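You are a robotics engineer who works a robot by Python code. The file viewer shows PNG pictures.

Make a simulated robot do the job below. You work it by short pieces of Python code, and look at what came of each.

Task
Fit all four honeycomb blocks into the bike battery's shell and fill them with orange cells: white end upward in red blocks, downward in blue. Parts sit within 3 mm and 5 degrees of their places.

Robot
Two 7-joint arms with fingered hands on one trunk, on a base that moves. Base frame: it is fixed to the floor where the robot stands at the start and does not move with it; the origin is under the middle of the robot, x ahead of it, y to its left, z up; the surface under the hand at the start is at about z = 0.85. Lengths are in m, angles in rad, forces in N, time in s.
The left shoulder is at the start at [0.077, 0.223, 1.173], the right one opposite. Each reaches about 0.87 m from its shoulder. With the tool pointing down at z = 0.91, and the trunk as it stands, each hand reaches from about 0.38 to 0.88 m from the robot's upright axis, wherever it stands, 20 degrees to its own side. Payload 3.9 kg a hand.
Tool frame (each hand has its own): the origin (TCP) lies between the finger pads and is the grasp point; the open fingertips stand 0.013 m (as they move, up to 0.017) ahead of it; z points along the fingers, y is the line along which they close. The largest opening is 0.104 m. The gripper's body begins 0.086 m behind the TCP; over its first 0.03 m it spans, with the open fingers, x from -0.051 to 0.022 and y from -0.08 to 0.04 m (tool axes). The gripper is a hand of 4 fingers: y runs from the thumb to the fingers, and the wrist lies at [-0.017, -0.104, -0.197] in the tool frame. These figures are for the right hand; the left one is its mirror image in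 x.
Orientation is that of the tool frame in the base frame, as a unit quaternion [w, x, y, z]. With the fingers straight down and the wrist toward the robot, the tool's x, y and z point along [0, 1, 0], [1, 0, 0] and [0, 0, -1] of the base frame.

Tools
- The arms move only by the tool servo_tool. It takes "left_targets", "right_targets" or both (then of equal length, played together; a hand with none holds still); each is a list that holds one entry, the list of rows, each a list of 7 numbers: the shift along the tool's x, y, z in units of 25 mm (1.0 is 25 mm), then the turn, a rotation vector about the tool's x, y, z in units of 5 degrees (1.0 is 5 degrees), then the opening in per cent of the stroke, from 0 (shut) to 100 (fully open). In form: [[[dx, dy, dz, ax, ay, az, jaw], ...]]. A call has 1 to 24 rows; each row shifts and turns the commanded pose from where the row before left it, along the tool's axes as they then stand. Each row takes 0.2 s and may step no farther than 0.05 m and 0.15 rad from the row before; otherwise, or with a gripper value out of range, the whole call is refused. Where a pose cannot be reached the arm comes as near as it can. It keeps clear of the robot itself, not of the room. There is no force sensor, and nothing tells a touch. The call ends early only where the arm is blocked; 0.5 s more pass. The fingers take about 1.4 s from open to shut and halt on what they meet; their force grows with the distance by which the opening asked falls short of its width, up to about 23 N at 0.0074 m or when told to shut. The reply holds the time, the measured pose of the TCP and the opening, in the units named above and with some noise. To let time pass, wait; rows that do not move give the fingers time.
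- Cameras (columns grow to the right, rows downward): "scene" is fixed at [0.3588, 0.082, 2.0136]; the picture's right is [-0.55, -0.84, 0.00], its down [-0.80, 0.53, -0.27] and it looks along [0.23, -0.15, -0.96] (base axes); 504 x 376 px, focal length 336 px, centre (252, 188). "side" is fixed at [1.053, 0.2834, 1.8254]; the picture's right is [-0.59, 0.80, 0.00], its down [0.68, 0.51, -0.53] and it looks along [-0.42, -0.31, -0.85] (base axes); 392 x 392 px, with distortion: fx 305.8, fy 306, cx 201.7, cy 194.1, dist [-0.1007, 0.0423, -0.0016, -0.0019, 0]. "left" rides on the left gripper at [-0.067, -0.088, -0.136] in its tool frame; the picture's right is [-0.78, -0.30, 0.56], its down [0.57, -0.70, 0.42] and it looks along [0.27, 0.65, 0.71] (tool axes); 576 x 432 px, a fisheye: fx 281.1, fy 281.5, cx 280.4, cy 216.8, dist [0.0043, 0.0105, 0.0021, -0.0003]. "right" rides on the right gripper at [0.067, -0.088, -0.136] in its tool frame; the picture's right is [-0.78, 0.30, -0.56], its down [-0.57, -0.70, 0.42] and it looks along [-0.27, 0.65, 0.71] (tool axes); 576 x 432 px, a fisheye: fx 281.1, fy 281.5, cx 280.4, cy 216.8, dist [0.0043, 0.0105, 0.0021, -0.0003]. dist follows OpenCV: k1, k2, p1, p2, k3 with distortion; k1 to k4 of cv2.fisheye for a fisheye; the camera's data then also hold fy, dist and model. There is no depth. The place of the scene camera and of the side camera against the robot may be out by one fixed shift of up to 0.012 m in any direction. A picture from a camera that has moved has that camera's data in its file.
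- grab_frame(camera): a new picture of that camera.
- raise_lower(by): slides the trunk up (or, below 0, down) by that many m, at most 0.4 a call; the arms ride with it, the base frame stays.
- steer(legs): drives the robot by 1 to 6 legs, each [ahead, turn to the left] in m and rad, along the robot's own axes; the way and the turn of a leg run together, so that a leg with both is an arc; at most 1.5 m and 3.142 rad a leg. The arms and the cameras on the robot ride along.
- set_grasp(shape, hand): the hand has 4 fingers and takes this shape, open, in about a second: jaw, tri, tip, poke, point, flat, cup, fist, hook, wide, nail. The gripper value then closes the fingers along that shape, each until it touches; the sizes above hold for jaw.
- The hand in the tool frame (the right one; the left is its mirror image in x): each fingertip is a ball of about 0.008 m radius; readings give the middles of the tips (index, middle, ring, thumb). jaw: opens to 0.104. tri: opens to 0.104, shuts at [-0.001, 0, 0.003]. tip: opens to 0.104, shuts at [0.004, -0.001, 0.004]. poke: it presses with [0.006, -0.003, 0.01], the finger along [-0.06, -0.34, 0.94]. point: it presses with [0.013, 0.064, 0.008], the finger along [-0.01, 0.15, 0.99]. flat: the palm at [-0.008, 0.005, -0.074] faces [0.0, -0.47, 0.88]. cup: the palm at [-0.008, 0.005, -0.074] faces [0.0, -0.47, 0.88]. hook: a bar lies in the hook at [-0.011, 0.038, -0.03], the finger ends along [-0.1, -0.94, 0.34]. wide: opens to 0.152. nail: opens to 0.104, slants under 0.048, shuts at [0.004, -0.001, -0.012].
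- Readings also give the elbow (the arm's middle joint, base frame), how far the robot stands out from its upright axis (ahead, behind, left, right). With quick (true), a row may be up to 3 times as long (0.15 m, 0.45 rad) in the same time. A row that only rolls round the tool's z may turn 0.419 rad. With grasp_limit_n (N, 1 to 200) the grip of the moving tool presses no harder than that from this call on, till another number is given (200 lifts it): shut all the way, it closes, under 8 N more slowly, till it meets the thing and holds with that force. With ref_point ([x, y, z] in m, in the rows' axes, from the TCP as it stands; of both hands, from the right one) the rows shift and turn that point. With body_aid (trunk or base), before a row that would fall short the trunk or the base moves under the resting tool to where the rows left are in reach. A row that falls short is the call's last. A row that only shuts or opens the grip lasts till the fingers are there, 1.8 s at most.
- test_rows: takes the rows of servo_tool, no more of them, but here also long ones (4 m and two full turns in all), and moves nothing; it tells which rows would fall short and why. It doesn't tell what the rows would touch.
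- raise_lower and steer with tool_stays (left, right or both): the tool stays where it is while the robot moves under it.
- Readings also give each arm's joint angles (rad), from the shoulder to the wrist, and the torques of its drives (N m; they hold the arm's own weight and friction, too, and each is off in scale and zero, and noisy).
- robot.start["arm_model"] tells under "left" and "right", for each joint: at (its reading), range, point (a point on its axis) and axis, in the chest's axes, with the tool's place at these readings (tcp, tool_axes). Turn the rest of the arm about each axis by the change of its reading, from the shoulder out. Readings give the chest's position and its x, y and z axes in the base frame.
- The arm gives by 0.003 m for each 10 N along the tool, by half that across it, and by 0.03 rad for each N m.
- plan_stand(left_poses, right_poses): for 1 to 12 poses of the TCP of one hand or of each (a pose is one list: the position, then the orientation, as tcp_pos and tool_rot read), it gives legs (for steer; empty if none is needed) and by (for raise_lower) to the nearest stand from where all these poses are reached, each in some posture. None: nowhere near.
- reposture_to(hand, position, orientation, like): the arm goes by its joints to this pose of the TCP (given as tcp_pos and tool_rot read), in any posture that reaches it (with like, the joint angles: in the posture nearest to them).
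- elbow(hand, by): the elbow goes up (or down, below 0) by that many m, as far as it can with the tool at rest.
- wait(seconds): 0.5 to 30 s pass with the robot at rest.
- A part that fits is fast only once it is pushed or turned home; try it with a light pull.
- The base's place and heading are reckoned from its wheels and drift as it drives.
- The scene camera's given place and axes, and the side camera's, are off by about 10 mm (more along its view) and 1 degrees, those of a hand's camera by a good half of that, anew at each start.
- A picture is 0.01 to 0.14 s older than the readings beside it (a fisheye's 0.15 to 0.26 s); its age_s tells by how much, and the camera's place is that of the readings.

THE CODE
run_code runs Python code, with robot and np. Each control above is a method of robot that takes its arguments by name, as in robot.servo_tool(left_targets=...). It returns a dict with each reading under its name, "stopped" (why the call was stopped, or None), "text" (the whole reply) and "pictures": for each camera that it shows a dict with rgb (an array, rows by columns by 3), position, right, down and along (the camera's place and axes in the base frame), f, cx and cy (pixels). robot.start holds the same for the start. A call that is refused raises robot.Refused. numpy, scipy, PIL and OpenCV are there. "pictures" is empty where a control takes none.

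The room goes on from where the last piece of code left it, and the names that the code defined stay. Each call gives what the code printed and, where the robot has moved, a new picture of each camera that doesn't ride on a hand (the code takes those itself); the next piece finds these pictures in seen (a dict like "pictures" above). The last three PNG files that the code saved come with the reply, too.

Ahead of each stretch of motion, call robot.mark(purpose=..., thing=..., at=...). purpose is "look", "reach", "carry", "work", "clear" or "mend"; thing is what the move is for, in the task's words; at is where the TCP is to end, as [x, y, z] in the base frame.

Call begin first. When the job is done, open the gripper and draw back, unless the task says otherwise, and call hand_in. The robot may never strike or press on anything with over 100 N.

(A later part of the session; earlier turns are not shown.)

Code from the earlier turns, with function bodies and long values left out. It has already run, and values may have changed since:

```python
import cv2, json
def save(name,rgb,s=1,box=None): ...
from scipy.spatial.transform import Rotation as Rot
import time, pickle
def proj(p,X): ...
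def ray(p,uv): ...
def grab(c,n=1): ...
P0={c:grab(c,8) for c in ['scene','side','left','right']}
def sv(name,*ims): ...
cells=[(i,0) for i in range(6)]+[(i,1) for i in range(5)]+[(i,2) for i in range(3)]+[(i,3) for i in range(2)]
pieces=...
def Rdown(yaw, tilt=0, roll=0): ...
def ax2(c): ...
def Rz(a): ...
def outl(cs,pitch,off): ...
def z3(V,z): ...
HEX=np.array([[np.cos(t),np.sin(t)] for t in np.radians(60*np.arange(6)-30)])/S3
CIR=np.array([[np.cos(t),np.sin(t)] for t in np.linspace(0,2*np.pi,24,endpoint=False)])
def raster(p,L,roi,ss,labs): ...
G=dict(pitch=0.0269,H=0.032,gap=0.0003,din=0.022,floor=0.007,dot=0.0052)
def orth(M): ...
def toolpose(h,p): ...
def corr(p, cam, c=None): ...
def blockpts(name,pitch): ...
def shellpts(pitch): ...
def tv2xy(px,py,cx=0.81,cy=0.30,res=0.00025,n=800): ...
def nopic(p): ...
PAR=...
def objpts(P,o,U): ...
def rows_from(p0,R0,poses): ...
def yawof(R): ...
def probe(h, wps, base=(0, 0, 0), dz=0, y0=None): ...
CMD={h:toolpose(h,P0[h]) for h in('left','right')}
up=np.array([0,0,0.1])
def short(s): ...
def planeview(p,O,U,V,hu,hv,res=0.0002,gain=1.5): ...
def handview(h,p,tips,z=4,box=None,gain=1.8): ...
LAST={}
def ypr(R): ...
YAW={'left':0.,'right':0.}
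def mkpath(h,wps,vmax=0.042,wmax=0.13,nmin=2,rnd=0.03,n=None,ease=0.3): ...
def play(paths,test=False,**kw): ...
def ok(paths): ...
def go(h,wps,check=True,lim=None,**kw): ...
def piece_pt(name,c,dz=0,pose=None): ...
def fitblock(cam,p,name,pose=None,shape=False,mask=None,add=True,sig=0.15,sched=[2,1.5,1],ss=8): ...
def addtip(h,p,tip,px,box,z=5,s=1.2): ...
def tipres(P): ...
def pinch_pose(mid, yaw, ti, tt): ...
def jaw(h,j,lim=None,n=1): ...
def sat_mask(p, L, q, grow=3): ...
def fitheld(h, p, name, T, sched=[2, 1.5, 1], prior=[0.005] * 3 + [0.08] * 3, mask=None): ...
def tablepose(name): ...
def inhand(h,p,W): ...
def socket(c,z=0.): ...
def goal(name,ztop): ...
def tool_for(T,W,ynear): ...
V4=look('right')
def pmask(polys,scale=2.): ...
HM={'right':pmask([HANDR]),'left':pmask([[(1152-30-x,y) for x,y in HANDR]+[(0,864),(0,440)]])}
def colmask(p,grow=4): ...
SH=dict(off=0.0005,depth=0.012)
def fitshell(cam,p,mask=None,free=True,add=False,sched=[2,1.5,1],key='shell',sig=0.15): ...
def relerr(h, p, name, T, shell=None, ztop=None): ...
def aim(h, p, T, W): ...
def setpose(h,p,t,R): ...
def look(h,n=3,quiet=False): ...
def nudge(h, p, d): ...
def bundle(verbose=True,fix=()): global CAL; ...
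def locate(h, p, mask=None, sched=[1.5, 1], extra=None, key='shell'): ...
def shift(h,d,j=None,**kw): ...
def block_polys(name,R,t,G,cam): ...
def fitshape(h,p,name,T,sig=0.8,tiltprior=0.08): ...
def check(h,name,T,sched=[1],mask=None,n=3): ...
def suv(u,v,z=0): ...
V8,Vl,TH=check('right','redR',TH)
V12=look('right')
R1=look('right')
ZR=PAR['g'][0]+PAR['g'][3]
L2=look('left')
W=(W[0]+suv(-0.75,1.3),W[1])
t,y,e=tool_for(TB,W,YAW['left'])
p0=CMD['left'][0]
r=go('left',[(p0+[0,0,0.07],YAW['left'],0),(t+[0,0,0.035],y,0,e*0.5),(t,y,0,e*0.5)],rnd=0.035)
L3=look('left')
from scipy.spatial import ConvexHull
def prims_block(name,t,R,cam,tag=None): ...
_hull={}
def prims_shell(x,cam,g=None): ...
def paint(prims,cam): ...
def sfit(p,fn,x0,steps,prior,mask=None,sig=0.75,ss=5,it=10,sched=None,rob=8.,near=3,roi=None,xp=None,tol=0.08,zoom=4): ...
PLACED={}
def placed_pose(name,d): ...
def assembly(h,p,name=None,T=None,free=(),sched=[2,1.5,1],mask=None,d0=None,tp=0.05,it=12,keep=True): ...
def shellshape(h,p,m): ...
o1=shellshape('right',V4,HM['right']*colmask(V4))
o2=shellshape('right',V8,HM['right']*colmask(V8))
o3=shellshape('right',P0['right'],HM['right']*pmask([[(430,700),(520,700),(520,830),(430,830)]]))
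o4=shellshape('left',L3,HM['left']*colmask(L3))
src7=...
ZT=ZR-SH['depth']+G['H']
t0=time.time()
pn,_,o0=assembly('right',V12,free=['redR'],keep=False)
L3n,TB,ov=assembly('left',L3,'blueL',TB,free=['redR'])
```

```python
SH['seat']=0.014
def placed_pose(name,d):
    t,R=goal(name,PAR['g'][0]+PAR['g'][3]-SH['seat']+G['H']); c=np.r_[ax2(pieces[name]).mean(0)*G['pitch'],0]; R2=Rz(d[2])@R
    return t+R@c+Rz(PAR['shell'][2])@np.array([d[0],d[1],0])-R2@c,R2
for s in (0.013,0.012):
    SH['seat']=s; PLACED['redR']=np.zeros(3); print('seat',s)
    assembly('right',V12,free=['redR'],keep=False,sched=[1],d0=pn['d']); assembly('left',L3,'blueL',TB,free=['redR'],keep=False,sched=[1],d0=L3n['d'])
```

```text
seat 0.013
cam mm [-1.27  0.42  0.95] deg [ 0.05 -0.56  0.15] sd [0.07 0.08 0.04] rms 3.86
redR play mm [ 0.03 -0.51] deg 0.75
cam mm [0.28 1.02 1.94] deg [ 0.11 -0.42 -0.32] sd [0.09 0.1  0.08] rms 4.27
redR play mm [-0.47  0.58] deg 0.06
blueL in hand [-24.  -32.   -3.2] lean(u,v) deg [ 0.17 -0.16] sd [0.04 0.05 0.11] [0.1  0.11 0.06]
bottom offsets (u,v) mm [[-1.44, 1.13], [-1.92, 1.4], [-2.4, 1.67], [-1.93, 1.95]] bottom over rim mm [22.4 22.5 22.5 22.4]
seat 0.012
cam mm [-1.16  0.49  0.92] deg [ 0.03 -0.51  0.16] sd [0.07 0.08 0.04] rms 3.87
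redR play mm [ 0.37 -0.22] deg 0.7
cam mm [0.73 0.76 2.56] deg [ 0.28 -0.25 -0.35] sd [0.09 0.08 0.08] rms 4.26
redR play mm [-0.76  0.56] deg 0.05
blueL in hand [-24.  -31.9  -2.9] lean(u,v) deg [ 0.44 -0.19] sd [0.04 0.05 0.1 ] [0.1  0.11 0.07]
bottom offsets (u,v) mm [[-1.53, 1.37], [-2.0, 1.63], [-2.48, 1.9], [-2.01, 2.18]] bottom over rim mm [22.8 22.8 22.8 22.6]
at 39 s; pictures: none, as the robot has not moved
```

```python
SH['seat']=0.0133; SH['depth']=0.0137; ZT=ZR-SH['seat']+G['H']; PLACED['redR']=np.zeros(3)
L3n,TB,ov=assembly('left',L3,'blueL',TB,free=['redR'],sched=[1],d0=L3n['d'])
def place_aim(h,pn,name,T,du,dv,zb,dyaw=0):
    t,R=placed_pose(name,np.array([du/1e3,dv/1e3,np.radians(dyaw)])); t=t.copy(); t[2]=ZR+zb/1e3+G['H']
    t,y,e=aim(h,pn,T,(t,R)); print('step mm',((t-CMD[h][0])*1e3).round(2),'yaw',round(y-YAW[h],2),'rest',np.degrees(e).round(2)); return t,y,e
d=PLACED['redR']*1e3; t,y,e=place_aim('left',L3n,'blueL',TB,d[0]-0.6,d[1]+1.0,2.0)
r=go('left',[(t+[0,0,0.014],y,0,e),(t,y,0,e)],vmax=0.006,wmax=0.02,rnd=0.002)
L4=look('left'); L4n,TB,ov=assembly('left',L4,'blueL',TB,free=['redR'],sched=[1.5,1],d0=L3n['d']); sv('a.png',ov)
```

```text
cam mm [1.09 1.25 1.42] deg [-0.05 -0.17 -0.4 ] sd [0.1  0.08 0.08] rms 4.26
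redR play mm [-0.38  0.76] deg 0.03
blueL in hand [-24.  -31.9  -3. ] lean(u,v) deg [0.08 0.1 ] sd [0.04 0.05 0.11] [0.1  0.13 0.06]
bottom offsets (u,v) mm [[-1.34, 1.44], [-1.79, 1.7], [-2.25, 1.96], [-1.8, 2.23]] bottom over rim mm [21.9 21.8 21.8 21.8]
step mm [ -0.34  -0.85 -19.8 ] yaw -1.11 rest [0.43 0.92 0.  ]
left cmd [ 0.4566 -0.1247  0.8952] meas-cmd mm [-0.3 -0.   0.8] read-cmd [0.6 0.2 0.5] deg [-0.04  0.11 -0.05] w 0.0473 tips [[-0.0089, 0.0292, 0.0043], [0.0009, -0.034, 0.0034]]
cam mm [ 0.59 -0.62 -0.01] deg [-0.1  -0.14 -0.64] sd [0.07 0.07 0.06] rms 4.25
redR play mm [0.12 0.9 ] deg -0.25
blueL in hand [-22.6 -32.4  -3.1] lean(u,v) deg [-0.43  0.07] sd [0.05 0.07 0.11] [0.11 0.14 0.06]
bottom offsets (u,v) mm [[0.46, 2.52], [1.17, 2.1], [1.87, 1.67], [1.16, 1.27]] bottom over rim mm [0.7 0.8 0.9 1. ]
at 41 s; pictures: scene, side, a.png
```

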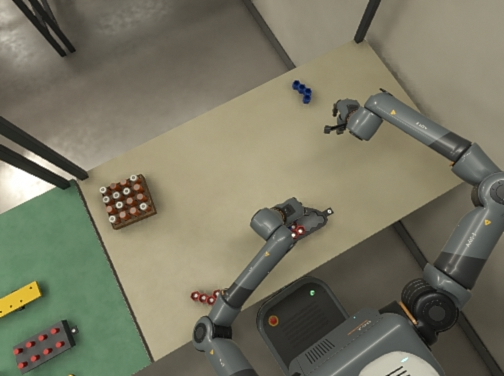

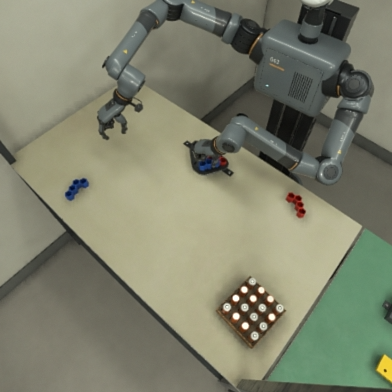

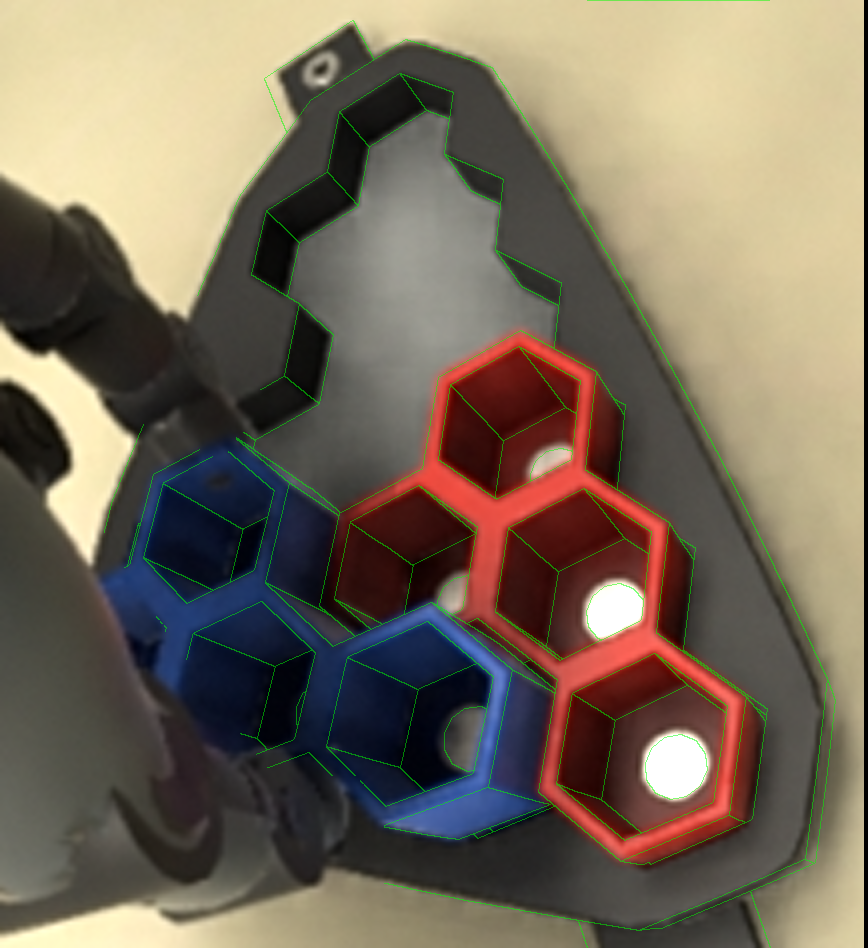

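```python
def crop(p,box,z=6,gain=1.8): return cv2.resize(np.clip(p['rgb'][box[1]:box[3],box[0]:box[2]]*gain,0,255).astype(np.uint8),None,fx=z,fy=z,interpolation=cv2.INTER_CUBIC)
b=(250,210,400,350)
A_,B_=crop(L3,b),crop(L4,b); D=np.stack([A_[...,2],B_[...,2],B_[...,2]],-1)
sv('a.png',A_,B_); sv('b.png',D,crop(L2,b))
print(r['left_joint torques'])
```

```text
[12.1, -1.94, 7.61, 3.18, -0.55, 0.3, 0.11]
at 41 s; pictures: a.png, b.png
```

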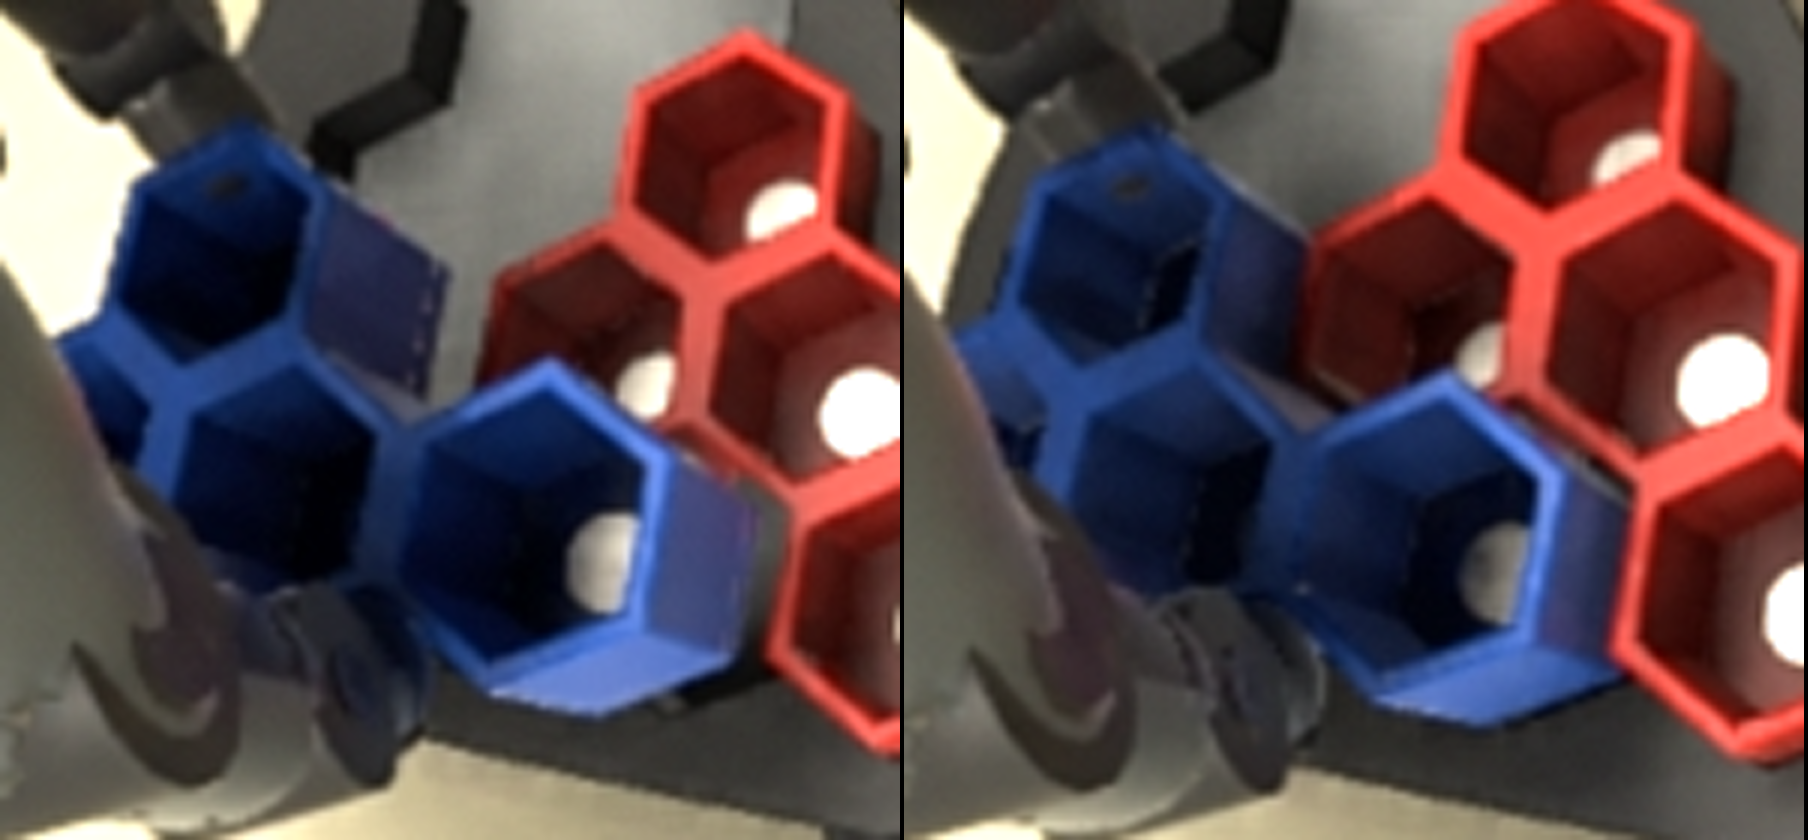

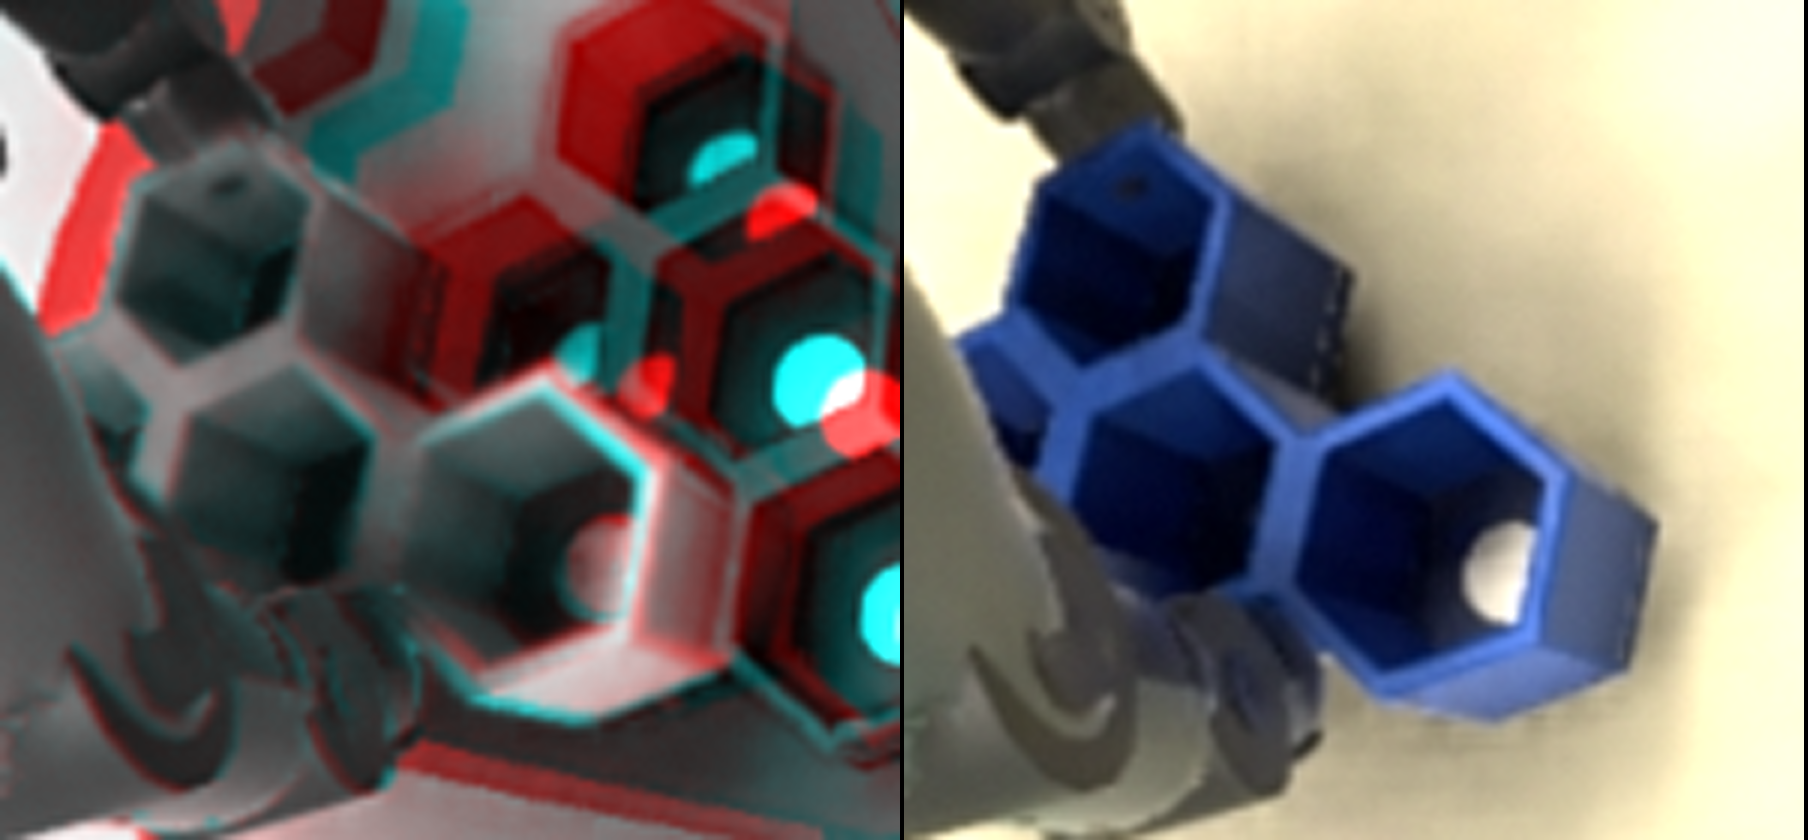

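```python
d=PLACED['redR']*1e3; t,y,e=place_aim('left',L4n,'blueL',TB,d[0]+0.1,d[1]-0.45,1.2,0.0)
r=go('left',[(t,y,0,e)],vmax=0.002,wmax=0.012)
L5=look('left'); L5n,TB,ov=assembly('left',L5,'blueL',TB,free=['redR'],sched=[1],d0=L4n['d']); sv('a.png',ov)
```

```text
step mm [-1.14  0.99  0.32] yaw 1.75 rest [0.84 1.05 0.01]
left cmd [ 0.4554 -0.1237  0.8955] meas-cmd mm [0.2 0.7 1. ] read-cmd [ 0.1  1.4 -0.8] deg [-0.4  -0.03  0.22] w 0.0475 tips [[-0.0089, 0.0292, 0.0043], [0.0006, -0.0332, 0.0032]]
cam mm [ 1.23  0.37 -1.75] deg [-0.46  0.09 -0.65] sd [0.07 0.07 0.06] rms 4.23
redR play mm [0.21 0.66] deg -0.5
blueL in hand [-23.8 -32.7  -4.2] lean(u,v) deg [ 0.19 -0.04] sd [0.03 0.04 0.07] [0.1  0.13 0.06]
bottom offsets (u,v) mm [[-0.37, -0.51], [-0.66, -0.35], [-0.95, -0.18], [-0.66, -0.02]] bottom over rim mm [0.7 0.7 0.7 0.6]
at 42 s; pictures: scene, side, a.png
```

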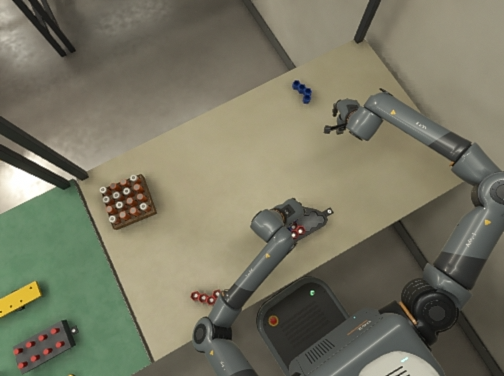

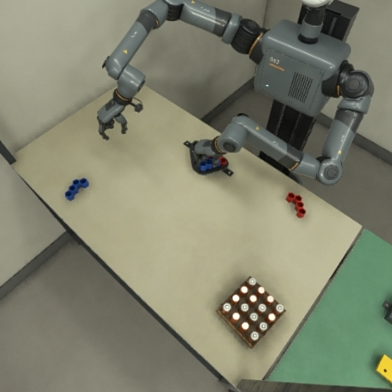

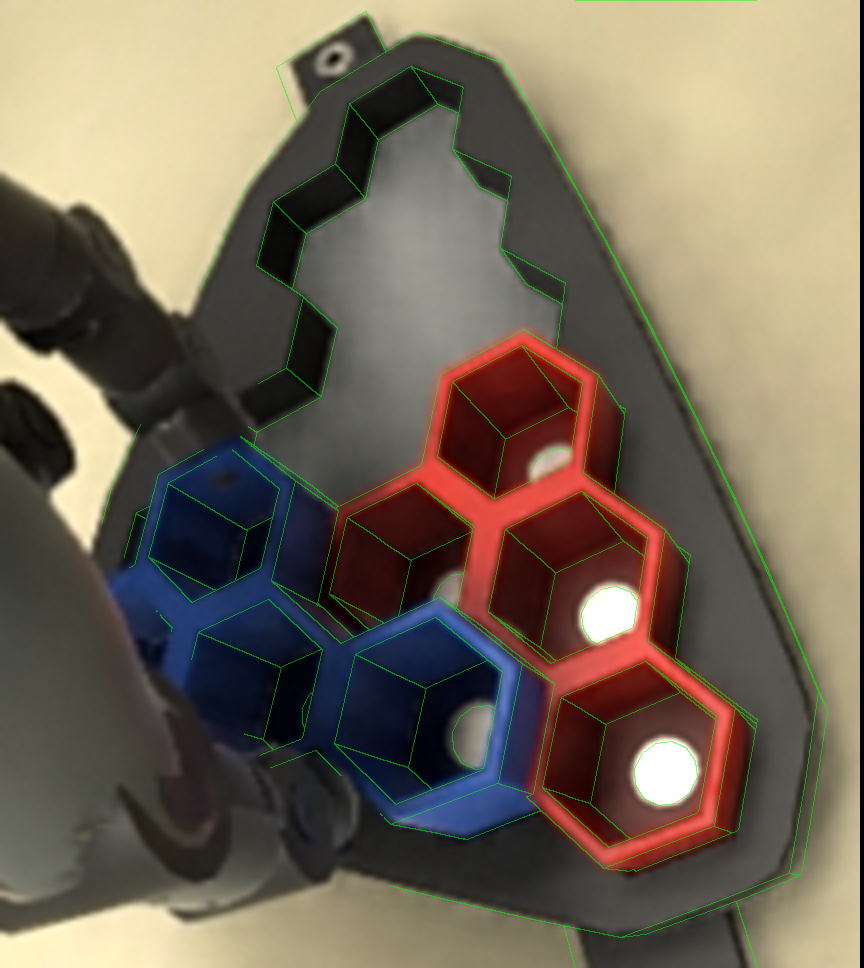

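```python
b=(265,215,435,355)
sv('a.png',crop(L4,b,5),crop(L5,b,5))
for i in range(2):
    L5n,TB,ov=assembly('left',L5,'blueL',TB,free=['redR'],sched=None,d0=L5n['d'],it=15)
sv('b.png',ov); print(LAST['left_joint torques'])
```

```text
cam mm [ 1.37  0.25 -1.53] deg [-0.35  0.26 -0.53] sd [0.07 0.07 0.07] rms 4.23
redR play mm [0.31 0.58] deg -0.42
blueL in hand [-23.8 -32.7  -4.2] lean(u,v) deg [0.33 0.18] sd [0.03 0.04 0.07] [0.1  0.12 0.06]
bottom offsets (u,v) mm [[-0.44, -0.74], [-0.8, -0.54], [-1.16, -0.33], [-0.8, -0.12]] bottom over rim mm [1.  0.8 0.7 0.7]
cam mm [ 1.46  0.31 -1.47] deg [-0.35  0.27 -0.58] sd [0.08 0.07 0.06] rms 4.21
redR play mm [0.25 0.62] deg -0.49
blueL in hand [-23.7 -32.7  -4.1] lean(u,v) deg [0.23 0.25] sd [0.03 0.05 0.07] [0.11 0.12 0.06]
bottom offsets (u,v) mm [[-0.46, -0.68], [-0.79, -0.5], [-1.11, -0.32], [-0.79, -0.13]] bottom over rim mm [1.  0.8 0.7 0.7]
[11.95, -1.39, 7.87, 3.47, -0.47, 0.35, 0.12]
at 42 s; pictures: a.png, b.png
```

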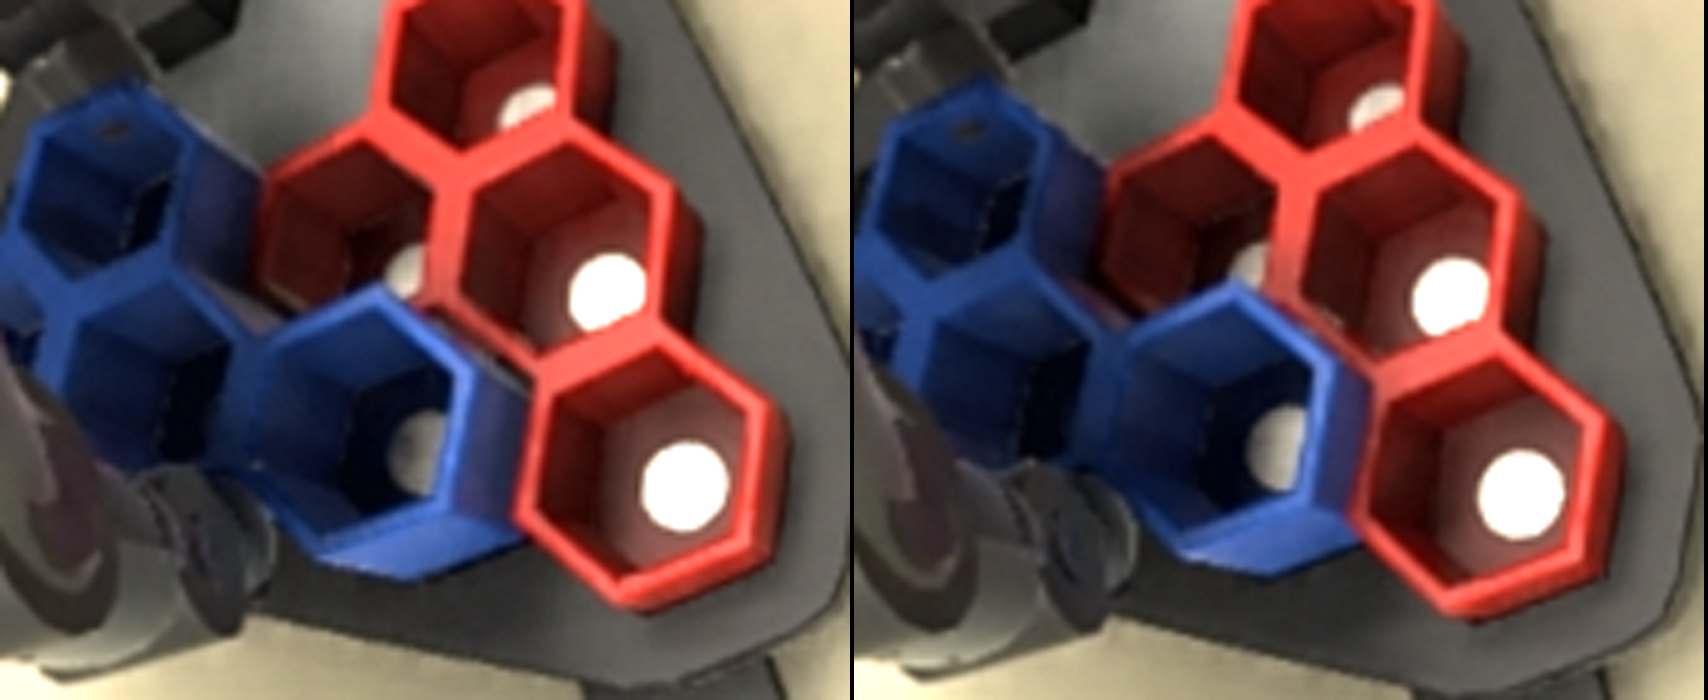

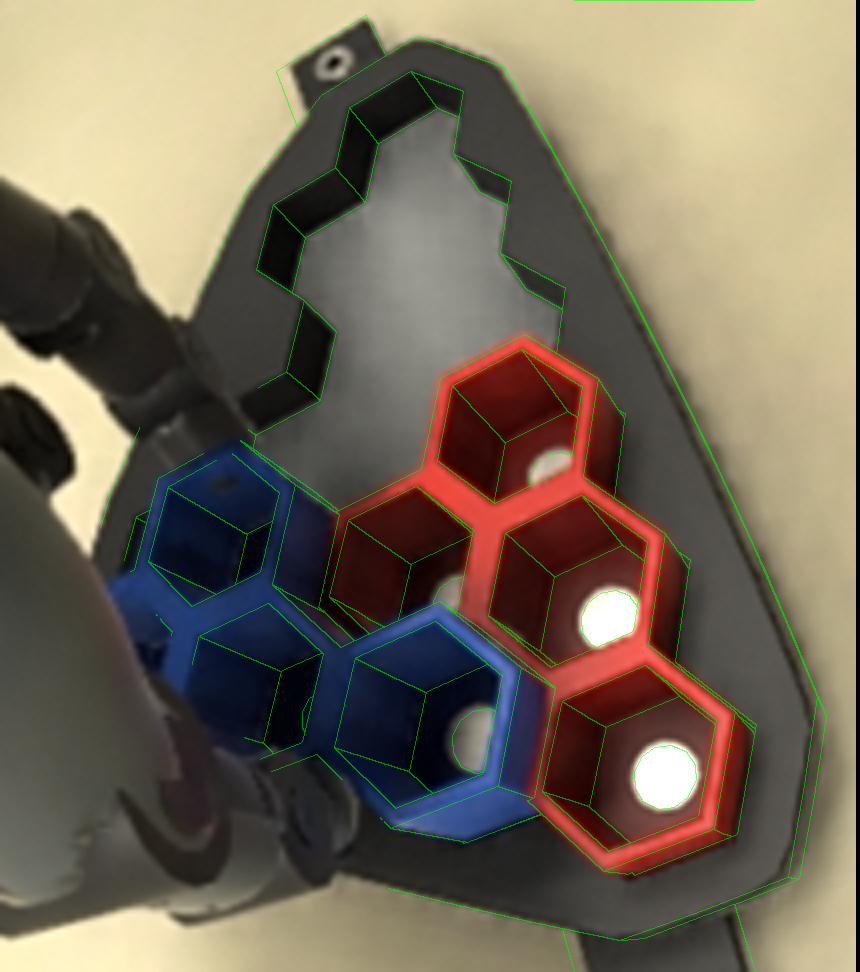

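```python
r=shift('left',suv(0.5,0.0,-3.5),vmax=0.002)
L6=look('left'); L6n,TB,ov=assembly('left',L6,'blueL',TB,free=['redR'],sched=[1],d0=L5n['d']); sv('a.png',ov); print(r['left_joint torques'])
```

```text
left cmd [ 0.4554 -0.1242  0.892 ] meas-cmd mm [0.4 0.3 0.5] read-cmd [ 1.1 -0.3  0.8] deg [-0.42  0.02  0.13] w 0.0475 tips [[-0.0089, 0.0292, 0.0043], [0.0006, -0.0332, 0.0032]]
cam mm [1.18 0.84 1.02] deg [-0.51 -0.   -0.6 ] sd [0.08 0.07 0.07] rms 4.26
redR play mm [-0.01  0.53] deg -0.48
blueL in hand [-23.7 -32.7  -4.4] lean(u,v) deg [-0.19  0.72] sd [0.03 0.04 0.09] [0.1  0.11 0.06]
bottom offsets (u,v) mm [[-0.13, -0.73], [-0.45, -0.55], [-0.77, -0.37], [-0.45, -0.18]] bottom over rim mm [ 0.2 -0.  -0.3  0.1]
[11.83, -2.33, 7.3, 3.38, -0.41, 0.41, 0.15]
at 43 s; pictures: scene, side, a.png
```

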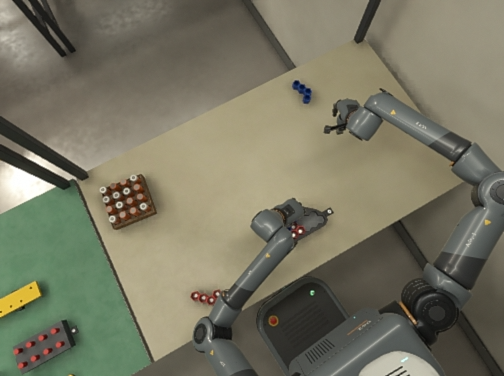

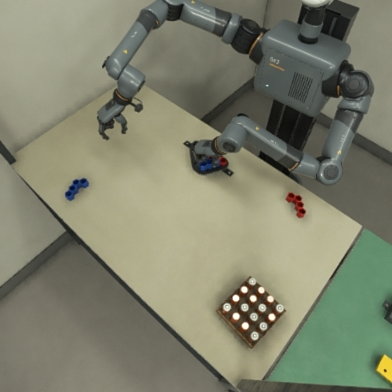

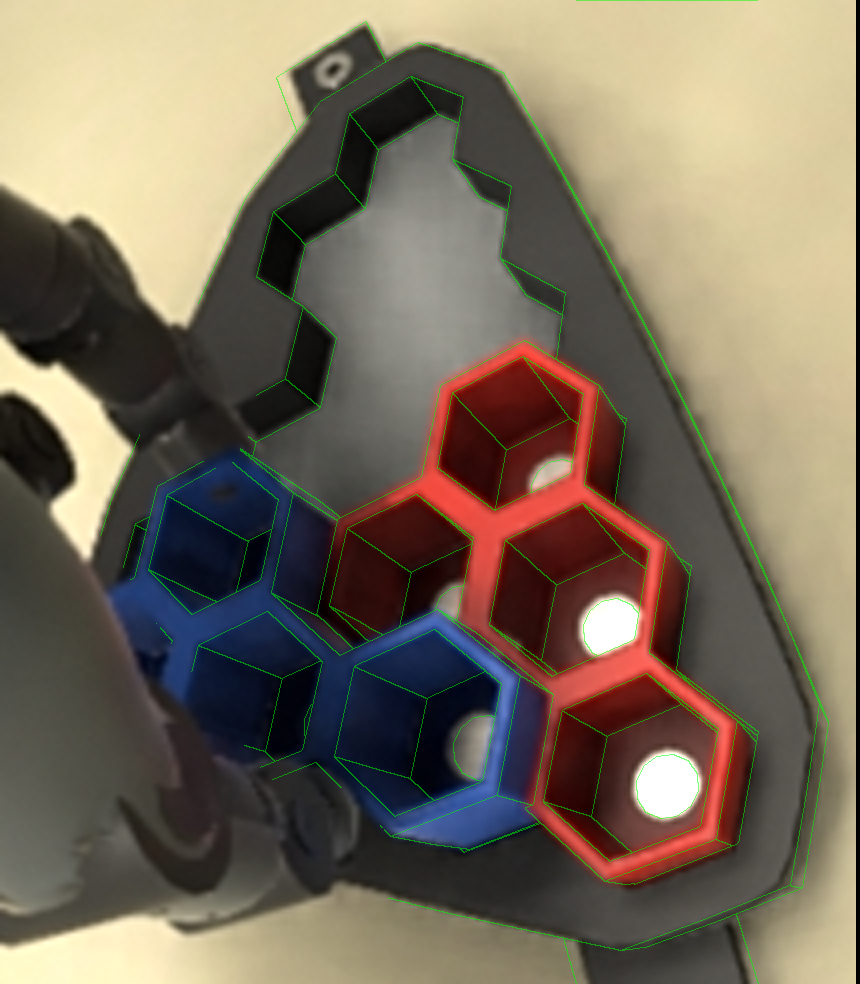

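```python
r=shift('left',suv(0.5,0.0,-3.0),vmax=0.002)
L7=look('left'); L7n,TB,ov=assembly('left',L7,'blueL',TB,free=['redR'],sched=[1],d0=L6n['d']); sv('a.png',ov); print(r['left_joint torques'])
```

```text
left cmd [ 0.4553 -0.1247  0.889 ] meas-cmd mm [ 0.  -0.4  2.5] read-cmd [ 0.6 -0.2  0.4] deg [-0.41 -0.05  0.06] w 0.0474 tips [[-0.0089, 0.0292, 0.0043], [0.0008, -0.0337, 0.0031]]
cam mm [1.74 0.21 0.27] deg [-0.27  0.2  -0.67] sd [0.07 0.07 0.06] rms 4.14
redR play mm [0.65 0.97] deg -0.48
blueL in hand [-23.4 -32.9  -4.3] lean(u,v) deg [-0.32  1.37] sd [0.03 0.04 0.07] [0.1  0.13 0.07]
bottom offsets (u,v) mm [[0.45, -0.53], [0.36, -0.48], [0.26, -0.43], [0.36, -0.37]] bottom over rim mm [-3.6 -4.1 -4.6 -4. ]
[11.78, -1.47, 7.3, 3.44, -0.41, 0.33, 0.15]
at 44 s; pictures: scene, side, a.png
```

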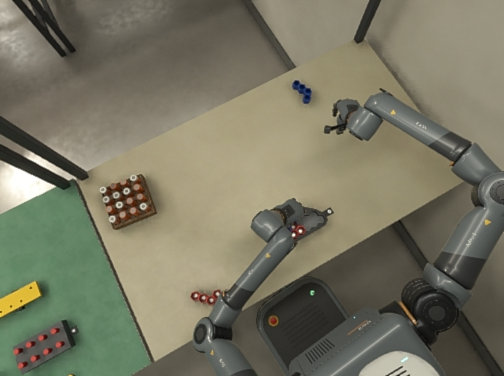

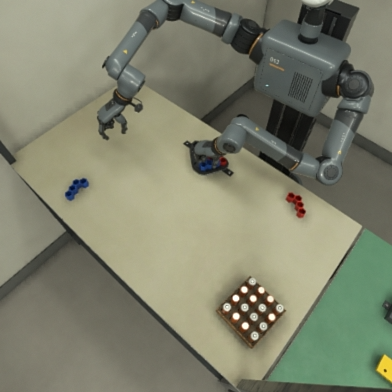

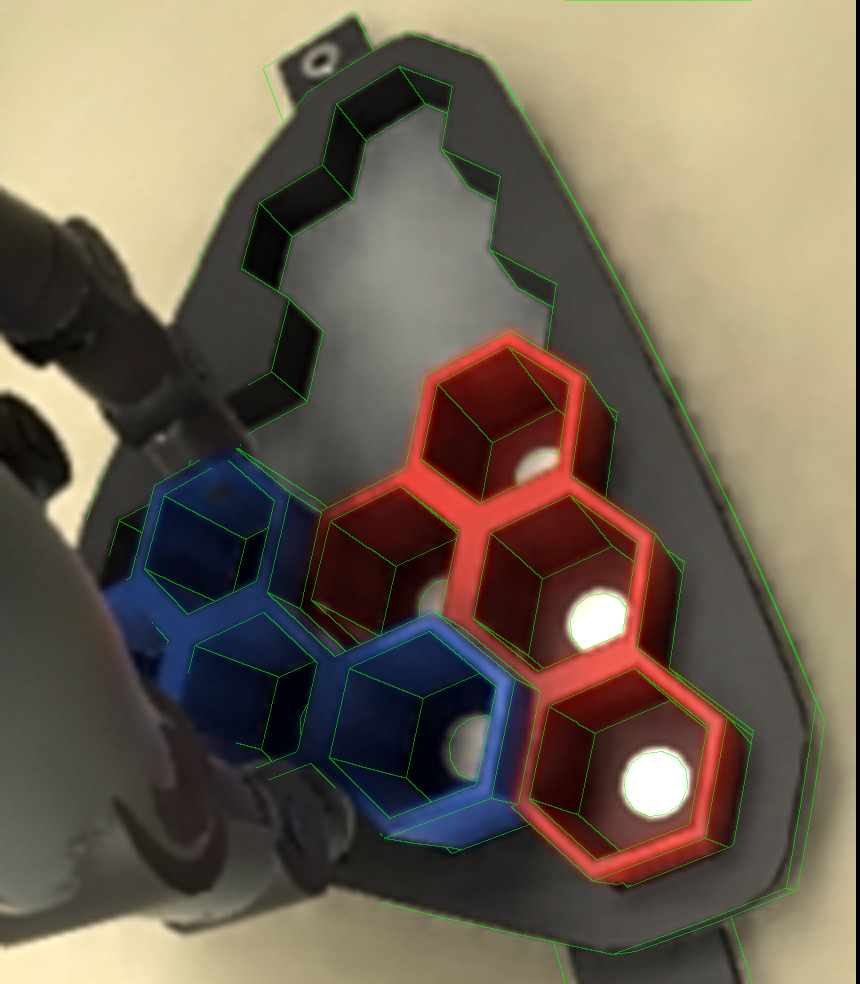

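```python
r=shift('left',suv(-0.3,0.2,-7.5),vmax=0.003); print(r['left_joint torques'],r['left_fingertips'])
robot.mark(purpose='clear',thing='blue honeycomb block',at=[float(v) for v in CMD['left'][0]+[0,0,0.06]])
r=jaw('left',60)
L8=look('left'); L8n,T_,ov=assembly('left',L8,'blueL',inhand('left',L8,placed_pose('blueL',np.zeros(3))),free=['redR'],sched=[2,1.5,1],d0=L7n['d']); sv('a.png',ov)
```

```text
[10.91, -1.08, 6.09, 3.08, -0.36, 0.27, 0.16] [[-0.0089, 0.0292, 0.0043], [0.0113, -0.0022, -0.0571], [0.0295, -0.0042, -0.0639], [-0.0002, -0.0341, 0.0029]]
left cmd [ 0.4556 -0.1244  0.8815] meas-cmd mm [0.7 1.1 1.7] read-cmd [ 0.4 -0.7 -0.2] deg [-0.18 -0.05  0.13] w 0.0686 tips [[-0.0096, 0.0376, 0.0042], [-0.0007, -0.0443, 0.0026]]
cam mm [ 0.68 -0.   -0.32] deg [-0.03 -0.19 -0.65] sd [0.06 0.06 0.05] rms 4.07
redR play mm [0.72 0.83] deg -0.44
blueL in hand [-22.9 -31.2  -3. ] lean(u,v) deg [-0.51  0.37] sd [0.04 0.06 0.09] [0.1  0.12 0.07]
bottom offsets (u,v) mm [[1.66, 0.51], [1.82, 0.42], [1.97, 0.33], [1.81, 0.24]] bottom over rim mm [-13.3 -13.3 -13.3 -13. ]
at 46 s; pictures: scene, side, a.png
```

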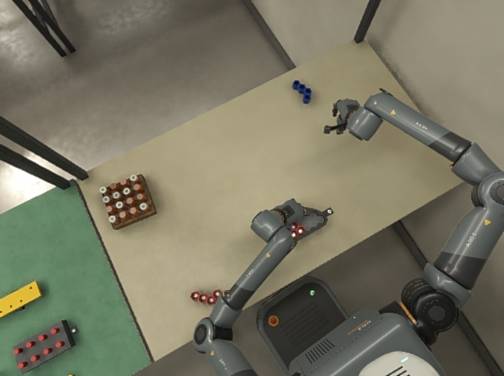

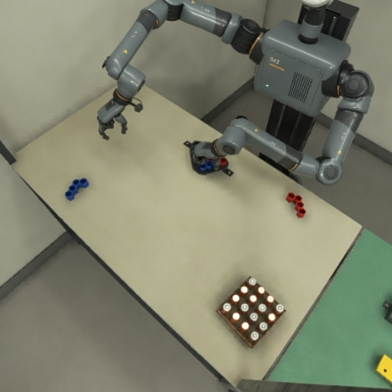

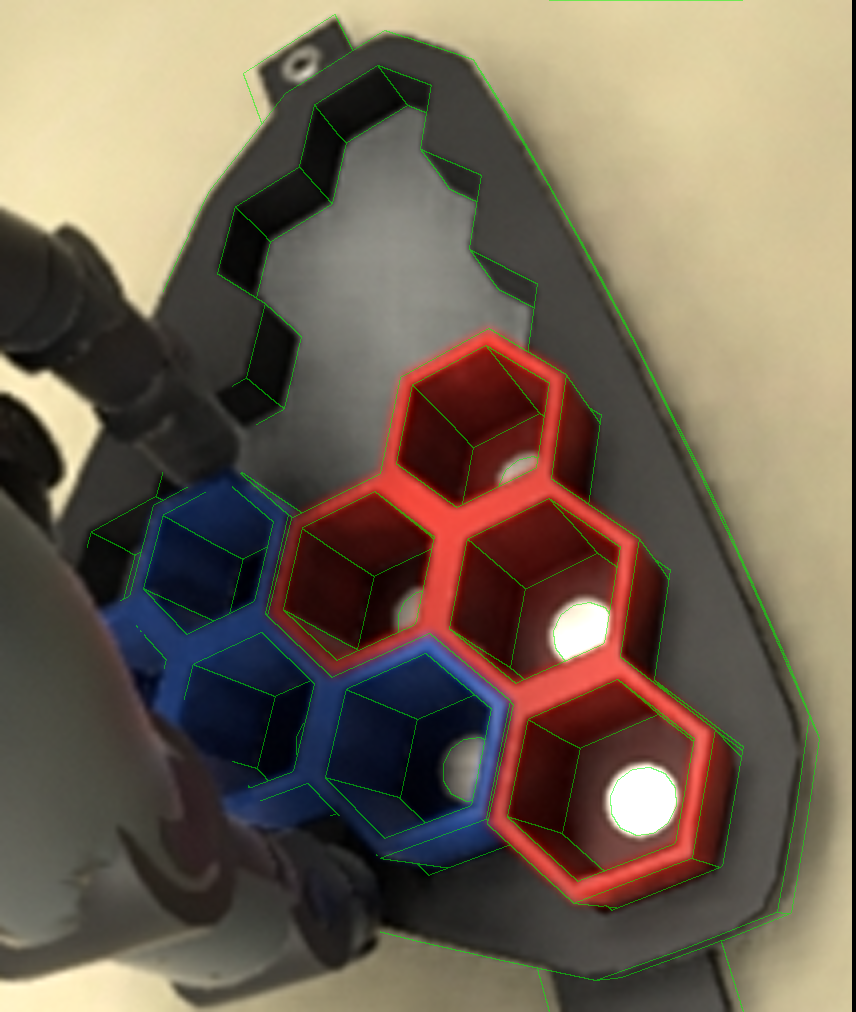

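```python
PLACED['blueL']=np.array([0.0017,0.0004,-0.005])
def toolpt(h,p,px,box,z,xplane):
    q=corr(p,h); t,R=p['tool']; d=R.T@ray(q,(np.array(px)+.5)/z-.5+np.array(box))[0]; o=R.T@(q['position']-t); return o+d*(xplane-o[0])/d[0]
print(R1['tips'])
for nm,px,xs in [('idx DIP',(329,325),(0.016,0.018,0.02)),('idx PIP',(451,195),(0.019,0.021,0.023)),('th DIP',(216,915),(0.006,0.009,0.012)),('th IP',(381,910),(0.01,0.014,0.018))]:
    print(nm,[(toolpt('right',R1,px,(220,150),5,x)*1000).round(1).tolist() for x in xs])
t,R=CMD['right']; q=corr(L8n,'left')
uv=proj(q,t); print(uv)
Ls=grab('side',6); Lc=grab('scene',6)
sv('a.png',crop(L8,(10,20,170,160),6,1.3),crop(Ls,(90,85,155,150),12,1.5))
```

```text
[[ 0.0089  0.03    0.004 ]
 [-0.0116 -0.0033 -0.0463]
 [-0.03   -0.0069 -0.0541]
 [ 0.0001 -0.032   0.0026]]
idx DIP [[16.0, 39.8, -4.2], [18.0, 34.9, -9.4], [20.0, 30.0, -14.6]]
idx PIP [[19.0, 41.4, -32.6], [21.0, 36.1, -36.9], [23.0, 30.8, -41.2]]
th DIP [[6.0, -39.3, -10.9], [9.0, -41.4, -17.0], [12.0, -43.6, -23.1]]
th IP [[10.0, -45.0, -45.4], [14.0, -47.7, -51.6], [18.0, -50.3, -57.8]]
[ 92.35706 111.36773]
at 46 s; pictures: a.png
```

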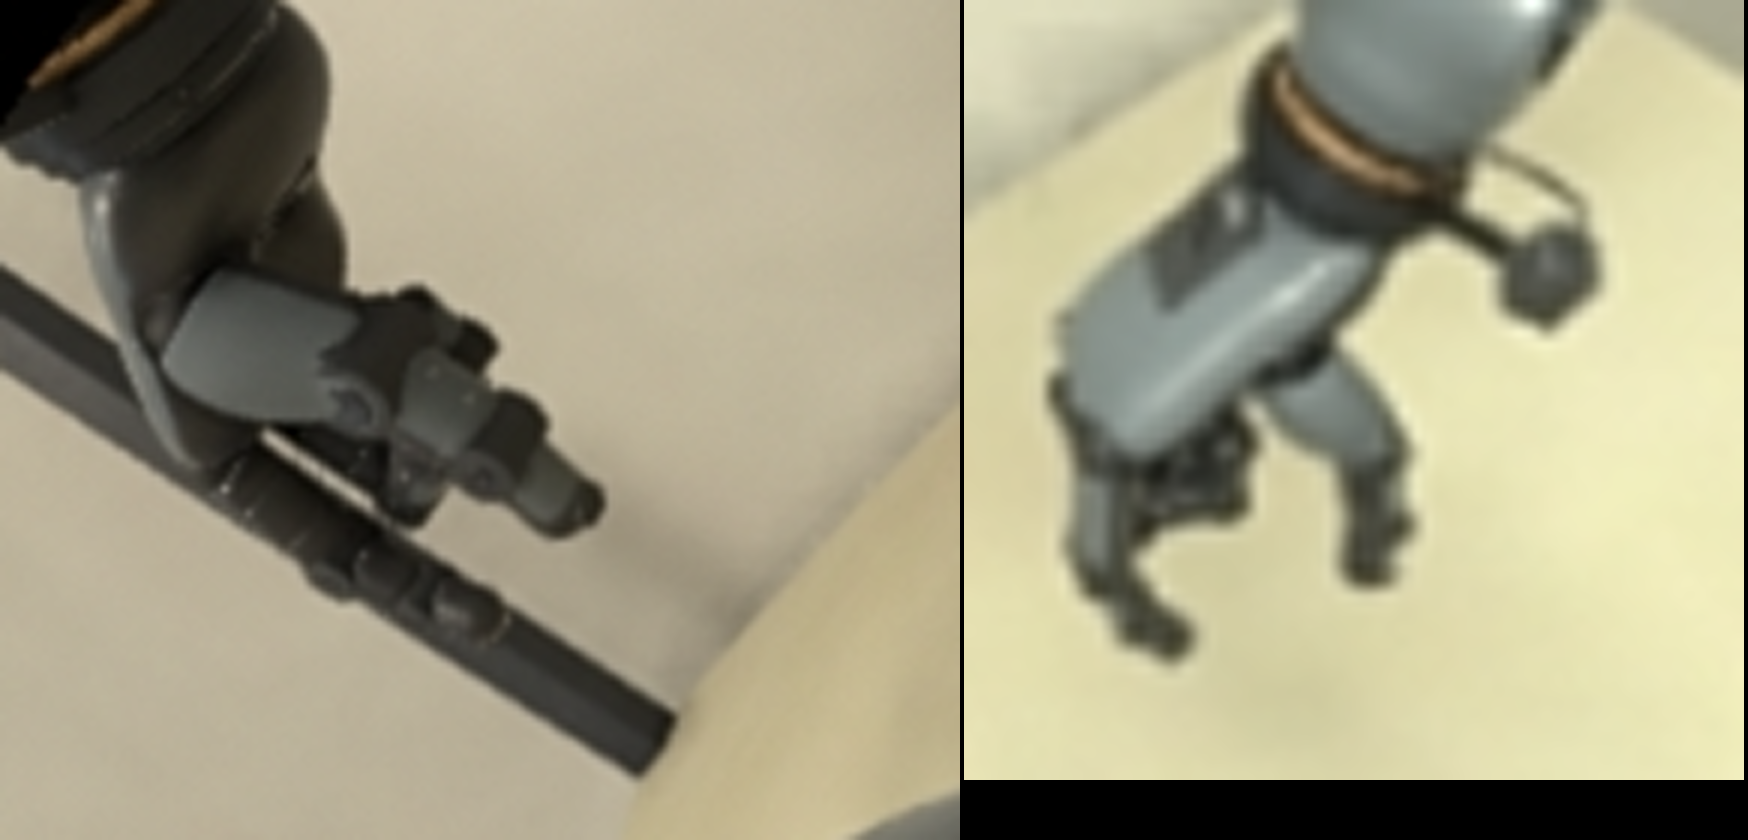

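```python
hd=np.degrees(PAR['redL'][2]); gA=piece_pt('redL',(1.5,0),-0.002); gB=piece_pt('redL',(1.5,0.5),-0.002); p0=CMD['left'][0]
print(hd,gA,gB,np.degrees(PAR['shell'][2])-60-hd)
for dz in (0,0.08):
  for g,y,s in [(gA,hd+90+15,socket((2.5,1.5),0.883)),(gB,hd+30+12,socket((3,1.5),0.883))]:
    print(dz,y,probe('left',[(p0+[0,0,0.06],YAW['left']),(g+up*0.8,y),(g,y),(g+up*0.8,y),(s+up*0.8,y-16.5),(s,y-16.5)],dz=dz)[:330])
```

```text
-138.2951263034758 [0.39106 0.24954 0.87693] [0.3938  0.23632 0.87693] -16.473344835563864
0 -33.2951263034758 left hand would fall short: row 2, 3, 4, 5 (row 2: joint 4, 6 at its end (1 is at the shoulder); short by 0.114 m and 0.279 rad; another posture of the arm reaches the last pose; with body_aid the robot looks for a place from which the rows are in reach) idx [0, 1, 2, 3, 4, 5]
0 -96.2951263034758 every row is in reach
0.08 -33.2951263034758 left hand would fall short: row 5 (row 5: the arm would meet the robot's body; short by 0.401 m and 0.279 rad; another posture of the arm reaches the last pose; with body_aid the robot looks for a place from which the rows are in reach) idx [0, 1, 2, 3, 4, 5]
0.08 -96.2951263034758 every row is in reach
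at 46 s; pictures: scene, side
```

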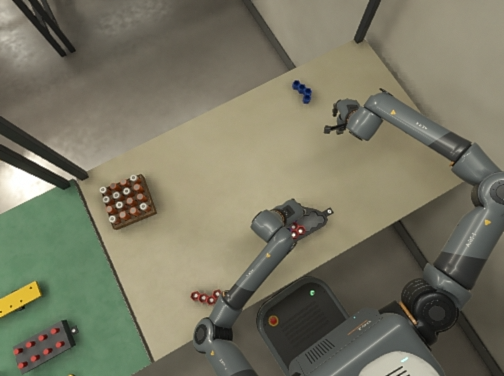

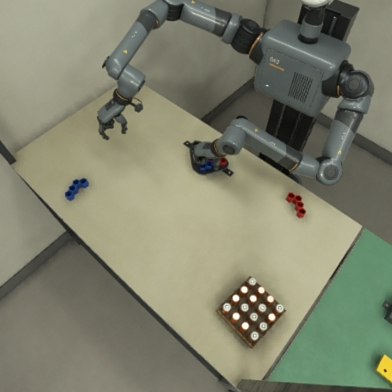

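```python
yy=hd+30; g=piece_pt('redL',(1.5,0.5),-0.0055)
tg,y=pinch_pose(g,yy,(-0.0082,0.0205,0.0042),(0,-0.0225,0.0032)); print(tg,y)
robot.mark(purpose='reach',thing='red honeycomb block on the left',at=[float(v) for v in tg])
p0=CMD['left'][0]; e0=Rot.from_matrix(Rdown(YAW['left']).T@CMD['left'][1]).as_rotvec()
r=go('left',[(p0+[0,0,0.06],YAW['left'],60,e0),(tg+[0,0,0.07],y,28),(tg+[0,0,0.022],y,28)],rnd=0.03)
L9=look('left'); print(r['left_joint angles'])
x1,o1=fitblock('left',L9,'redL',mask=HM['left'],add=False); print(PAR['redL'])
sv('a.png',o1,handview('left',L9,L9['tips'][[0,3]],4,(200,170,400,380),gain=1.3))
```

```text
[0.39773 0.23479 0.87713] -97.49858313165144
left cmd [0.3977 0.2348 0.8991] meas-cmd mm [-1.5  1.3  0.1] read-cmd [ 0.5 -0.3 -1.5] deg [-0.09  0.02 -0.17] w 0.0291 tips [[-0.0095, 0.0223, 0.0045], [-0.0001, -0.0231, 0.0031]]
[0.037, 0.951, -0.002, 2.244, 1.651, -1.63, -0.97]
left redL [ 0.42105  0.27544 -2.41058  0.02698] deg -138.12 sd [0.00006 0.00005 0.00127 0.00003] rms 5.4
[ 0.42129  0.27648 -2.41371]
at 50 s; pictures: scene, side, a.png
```

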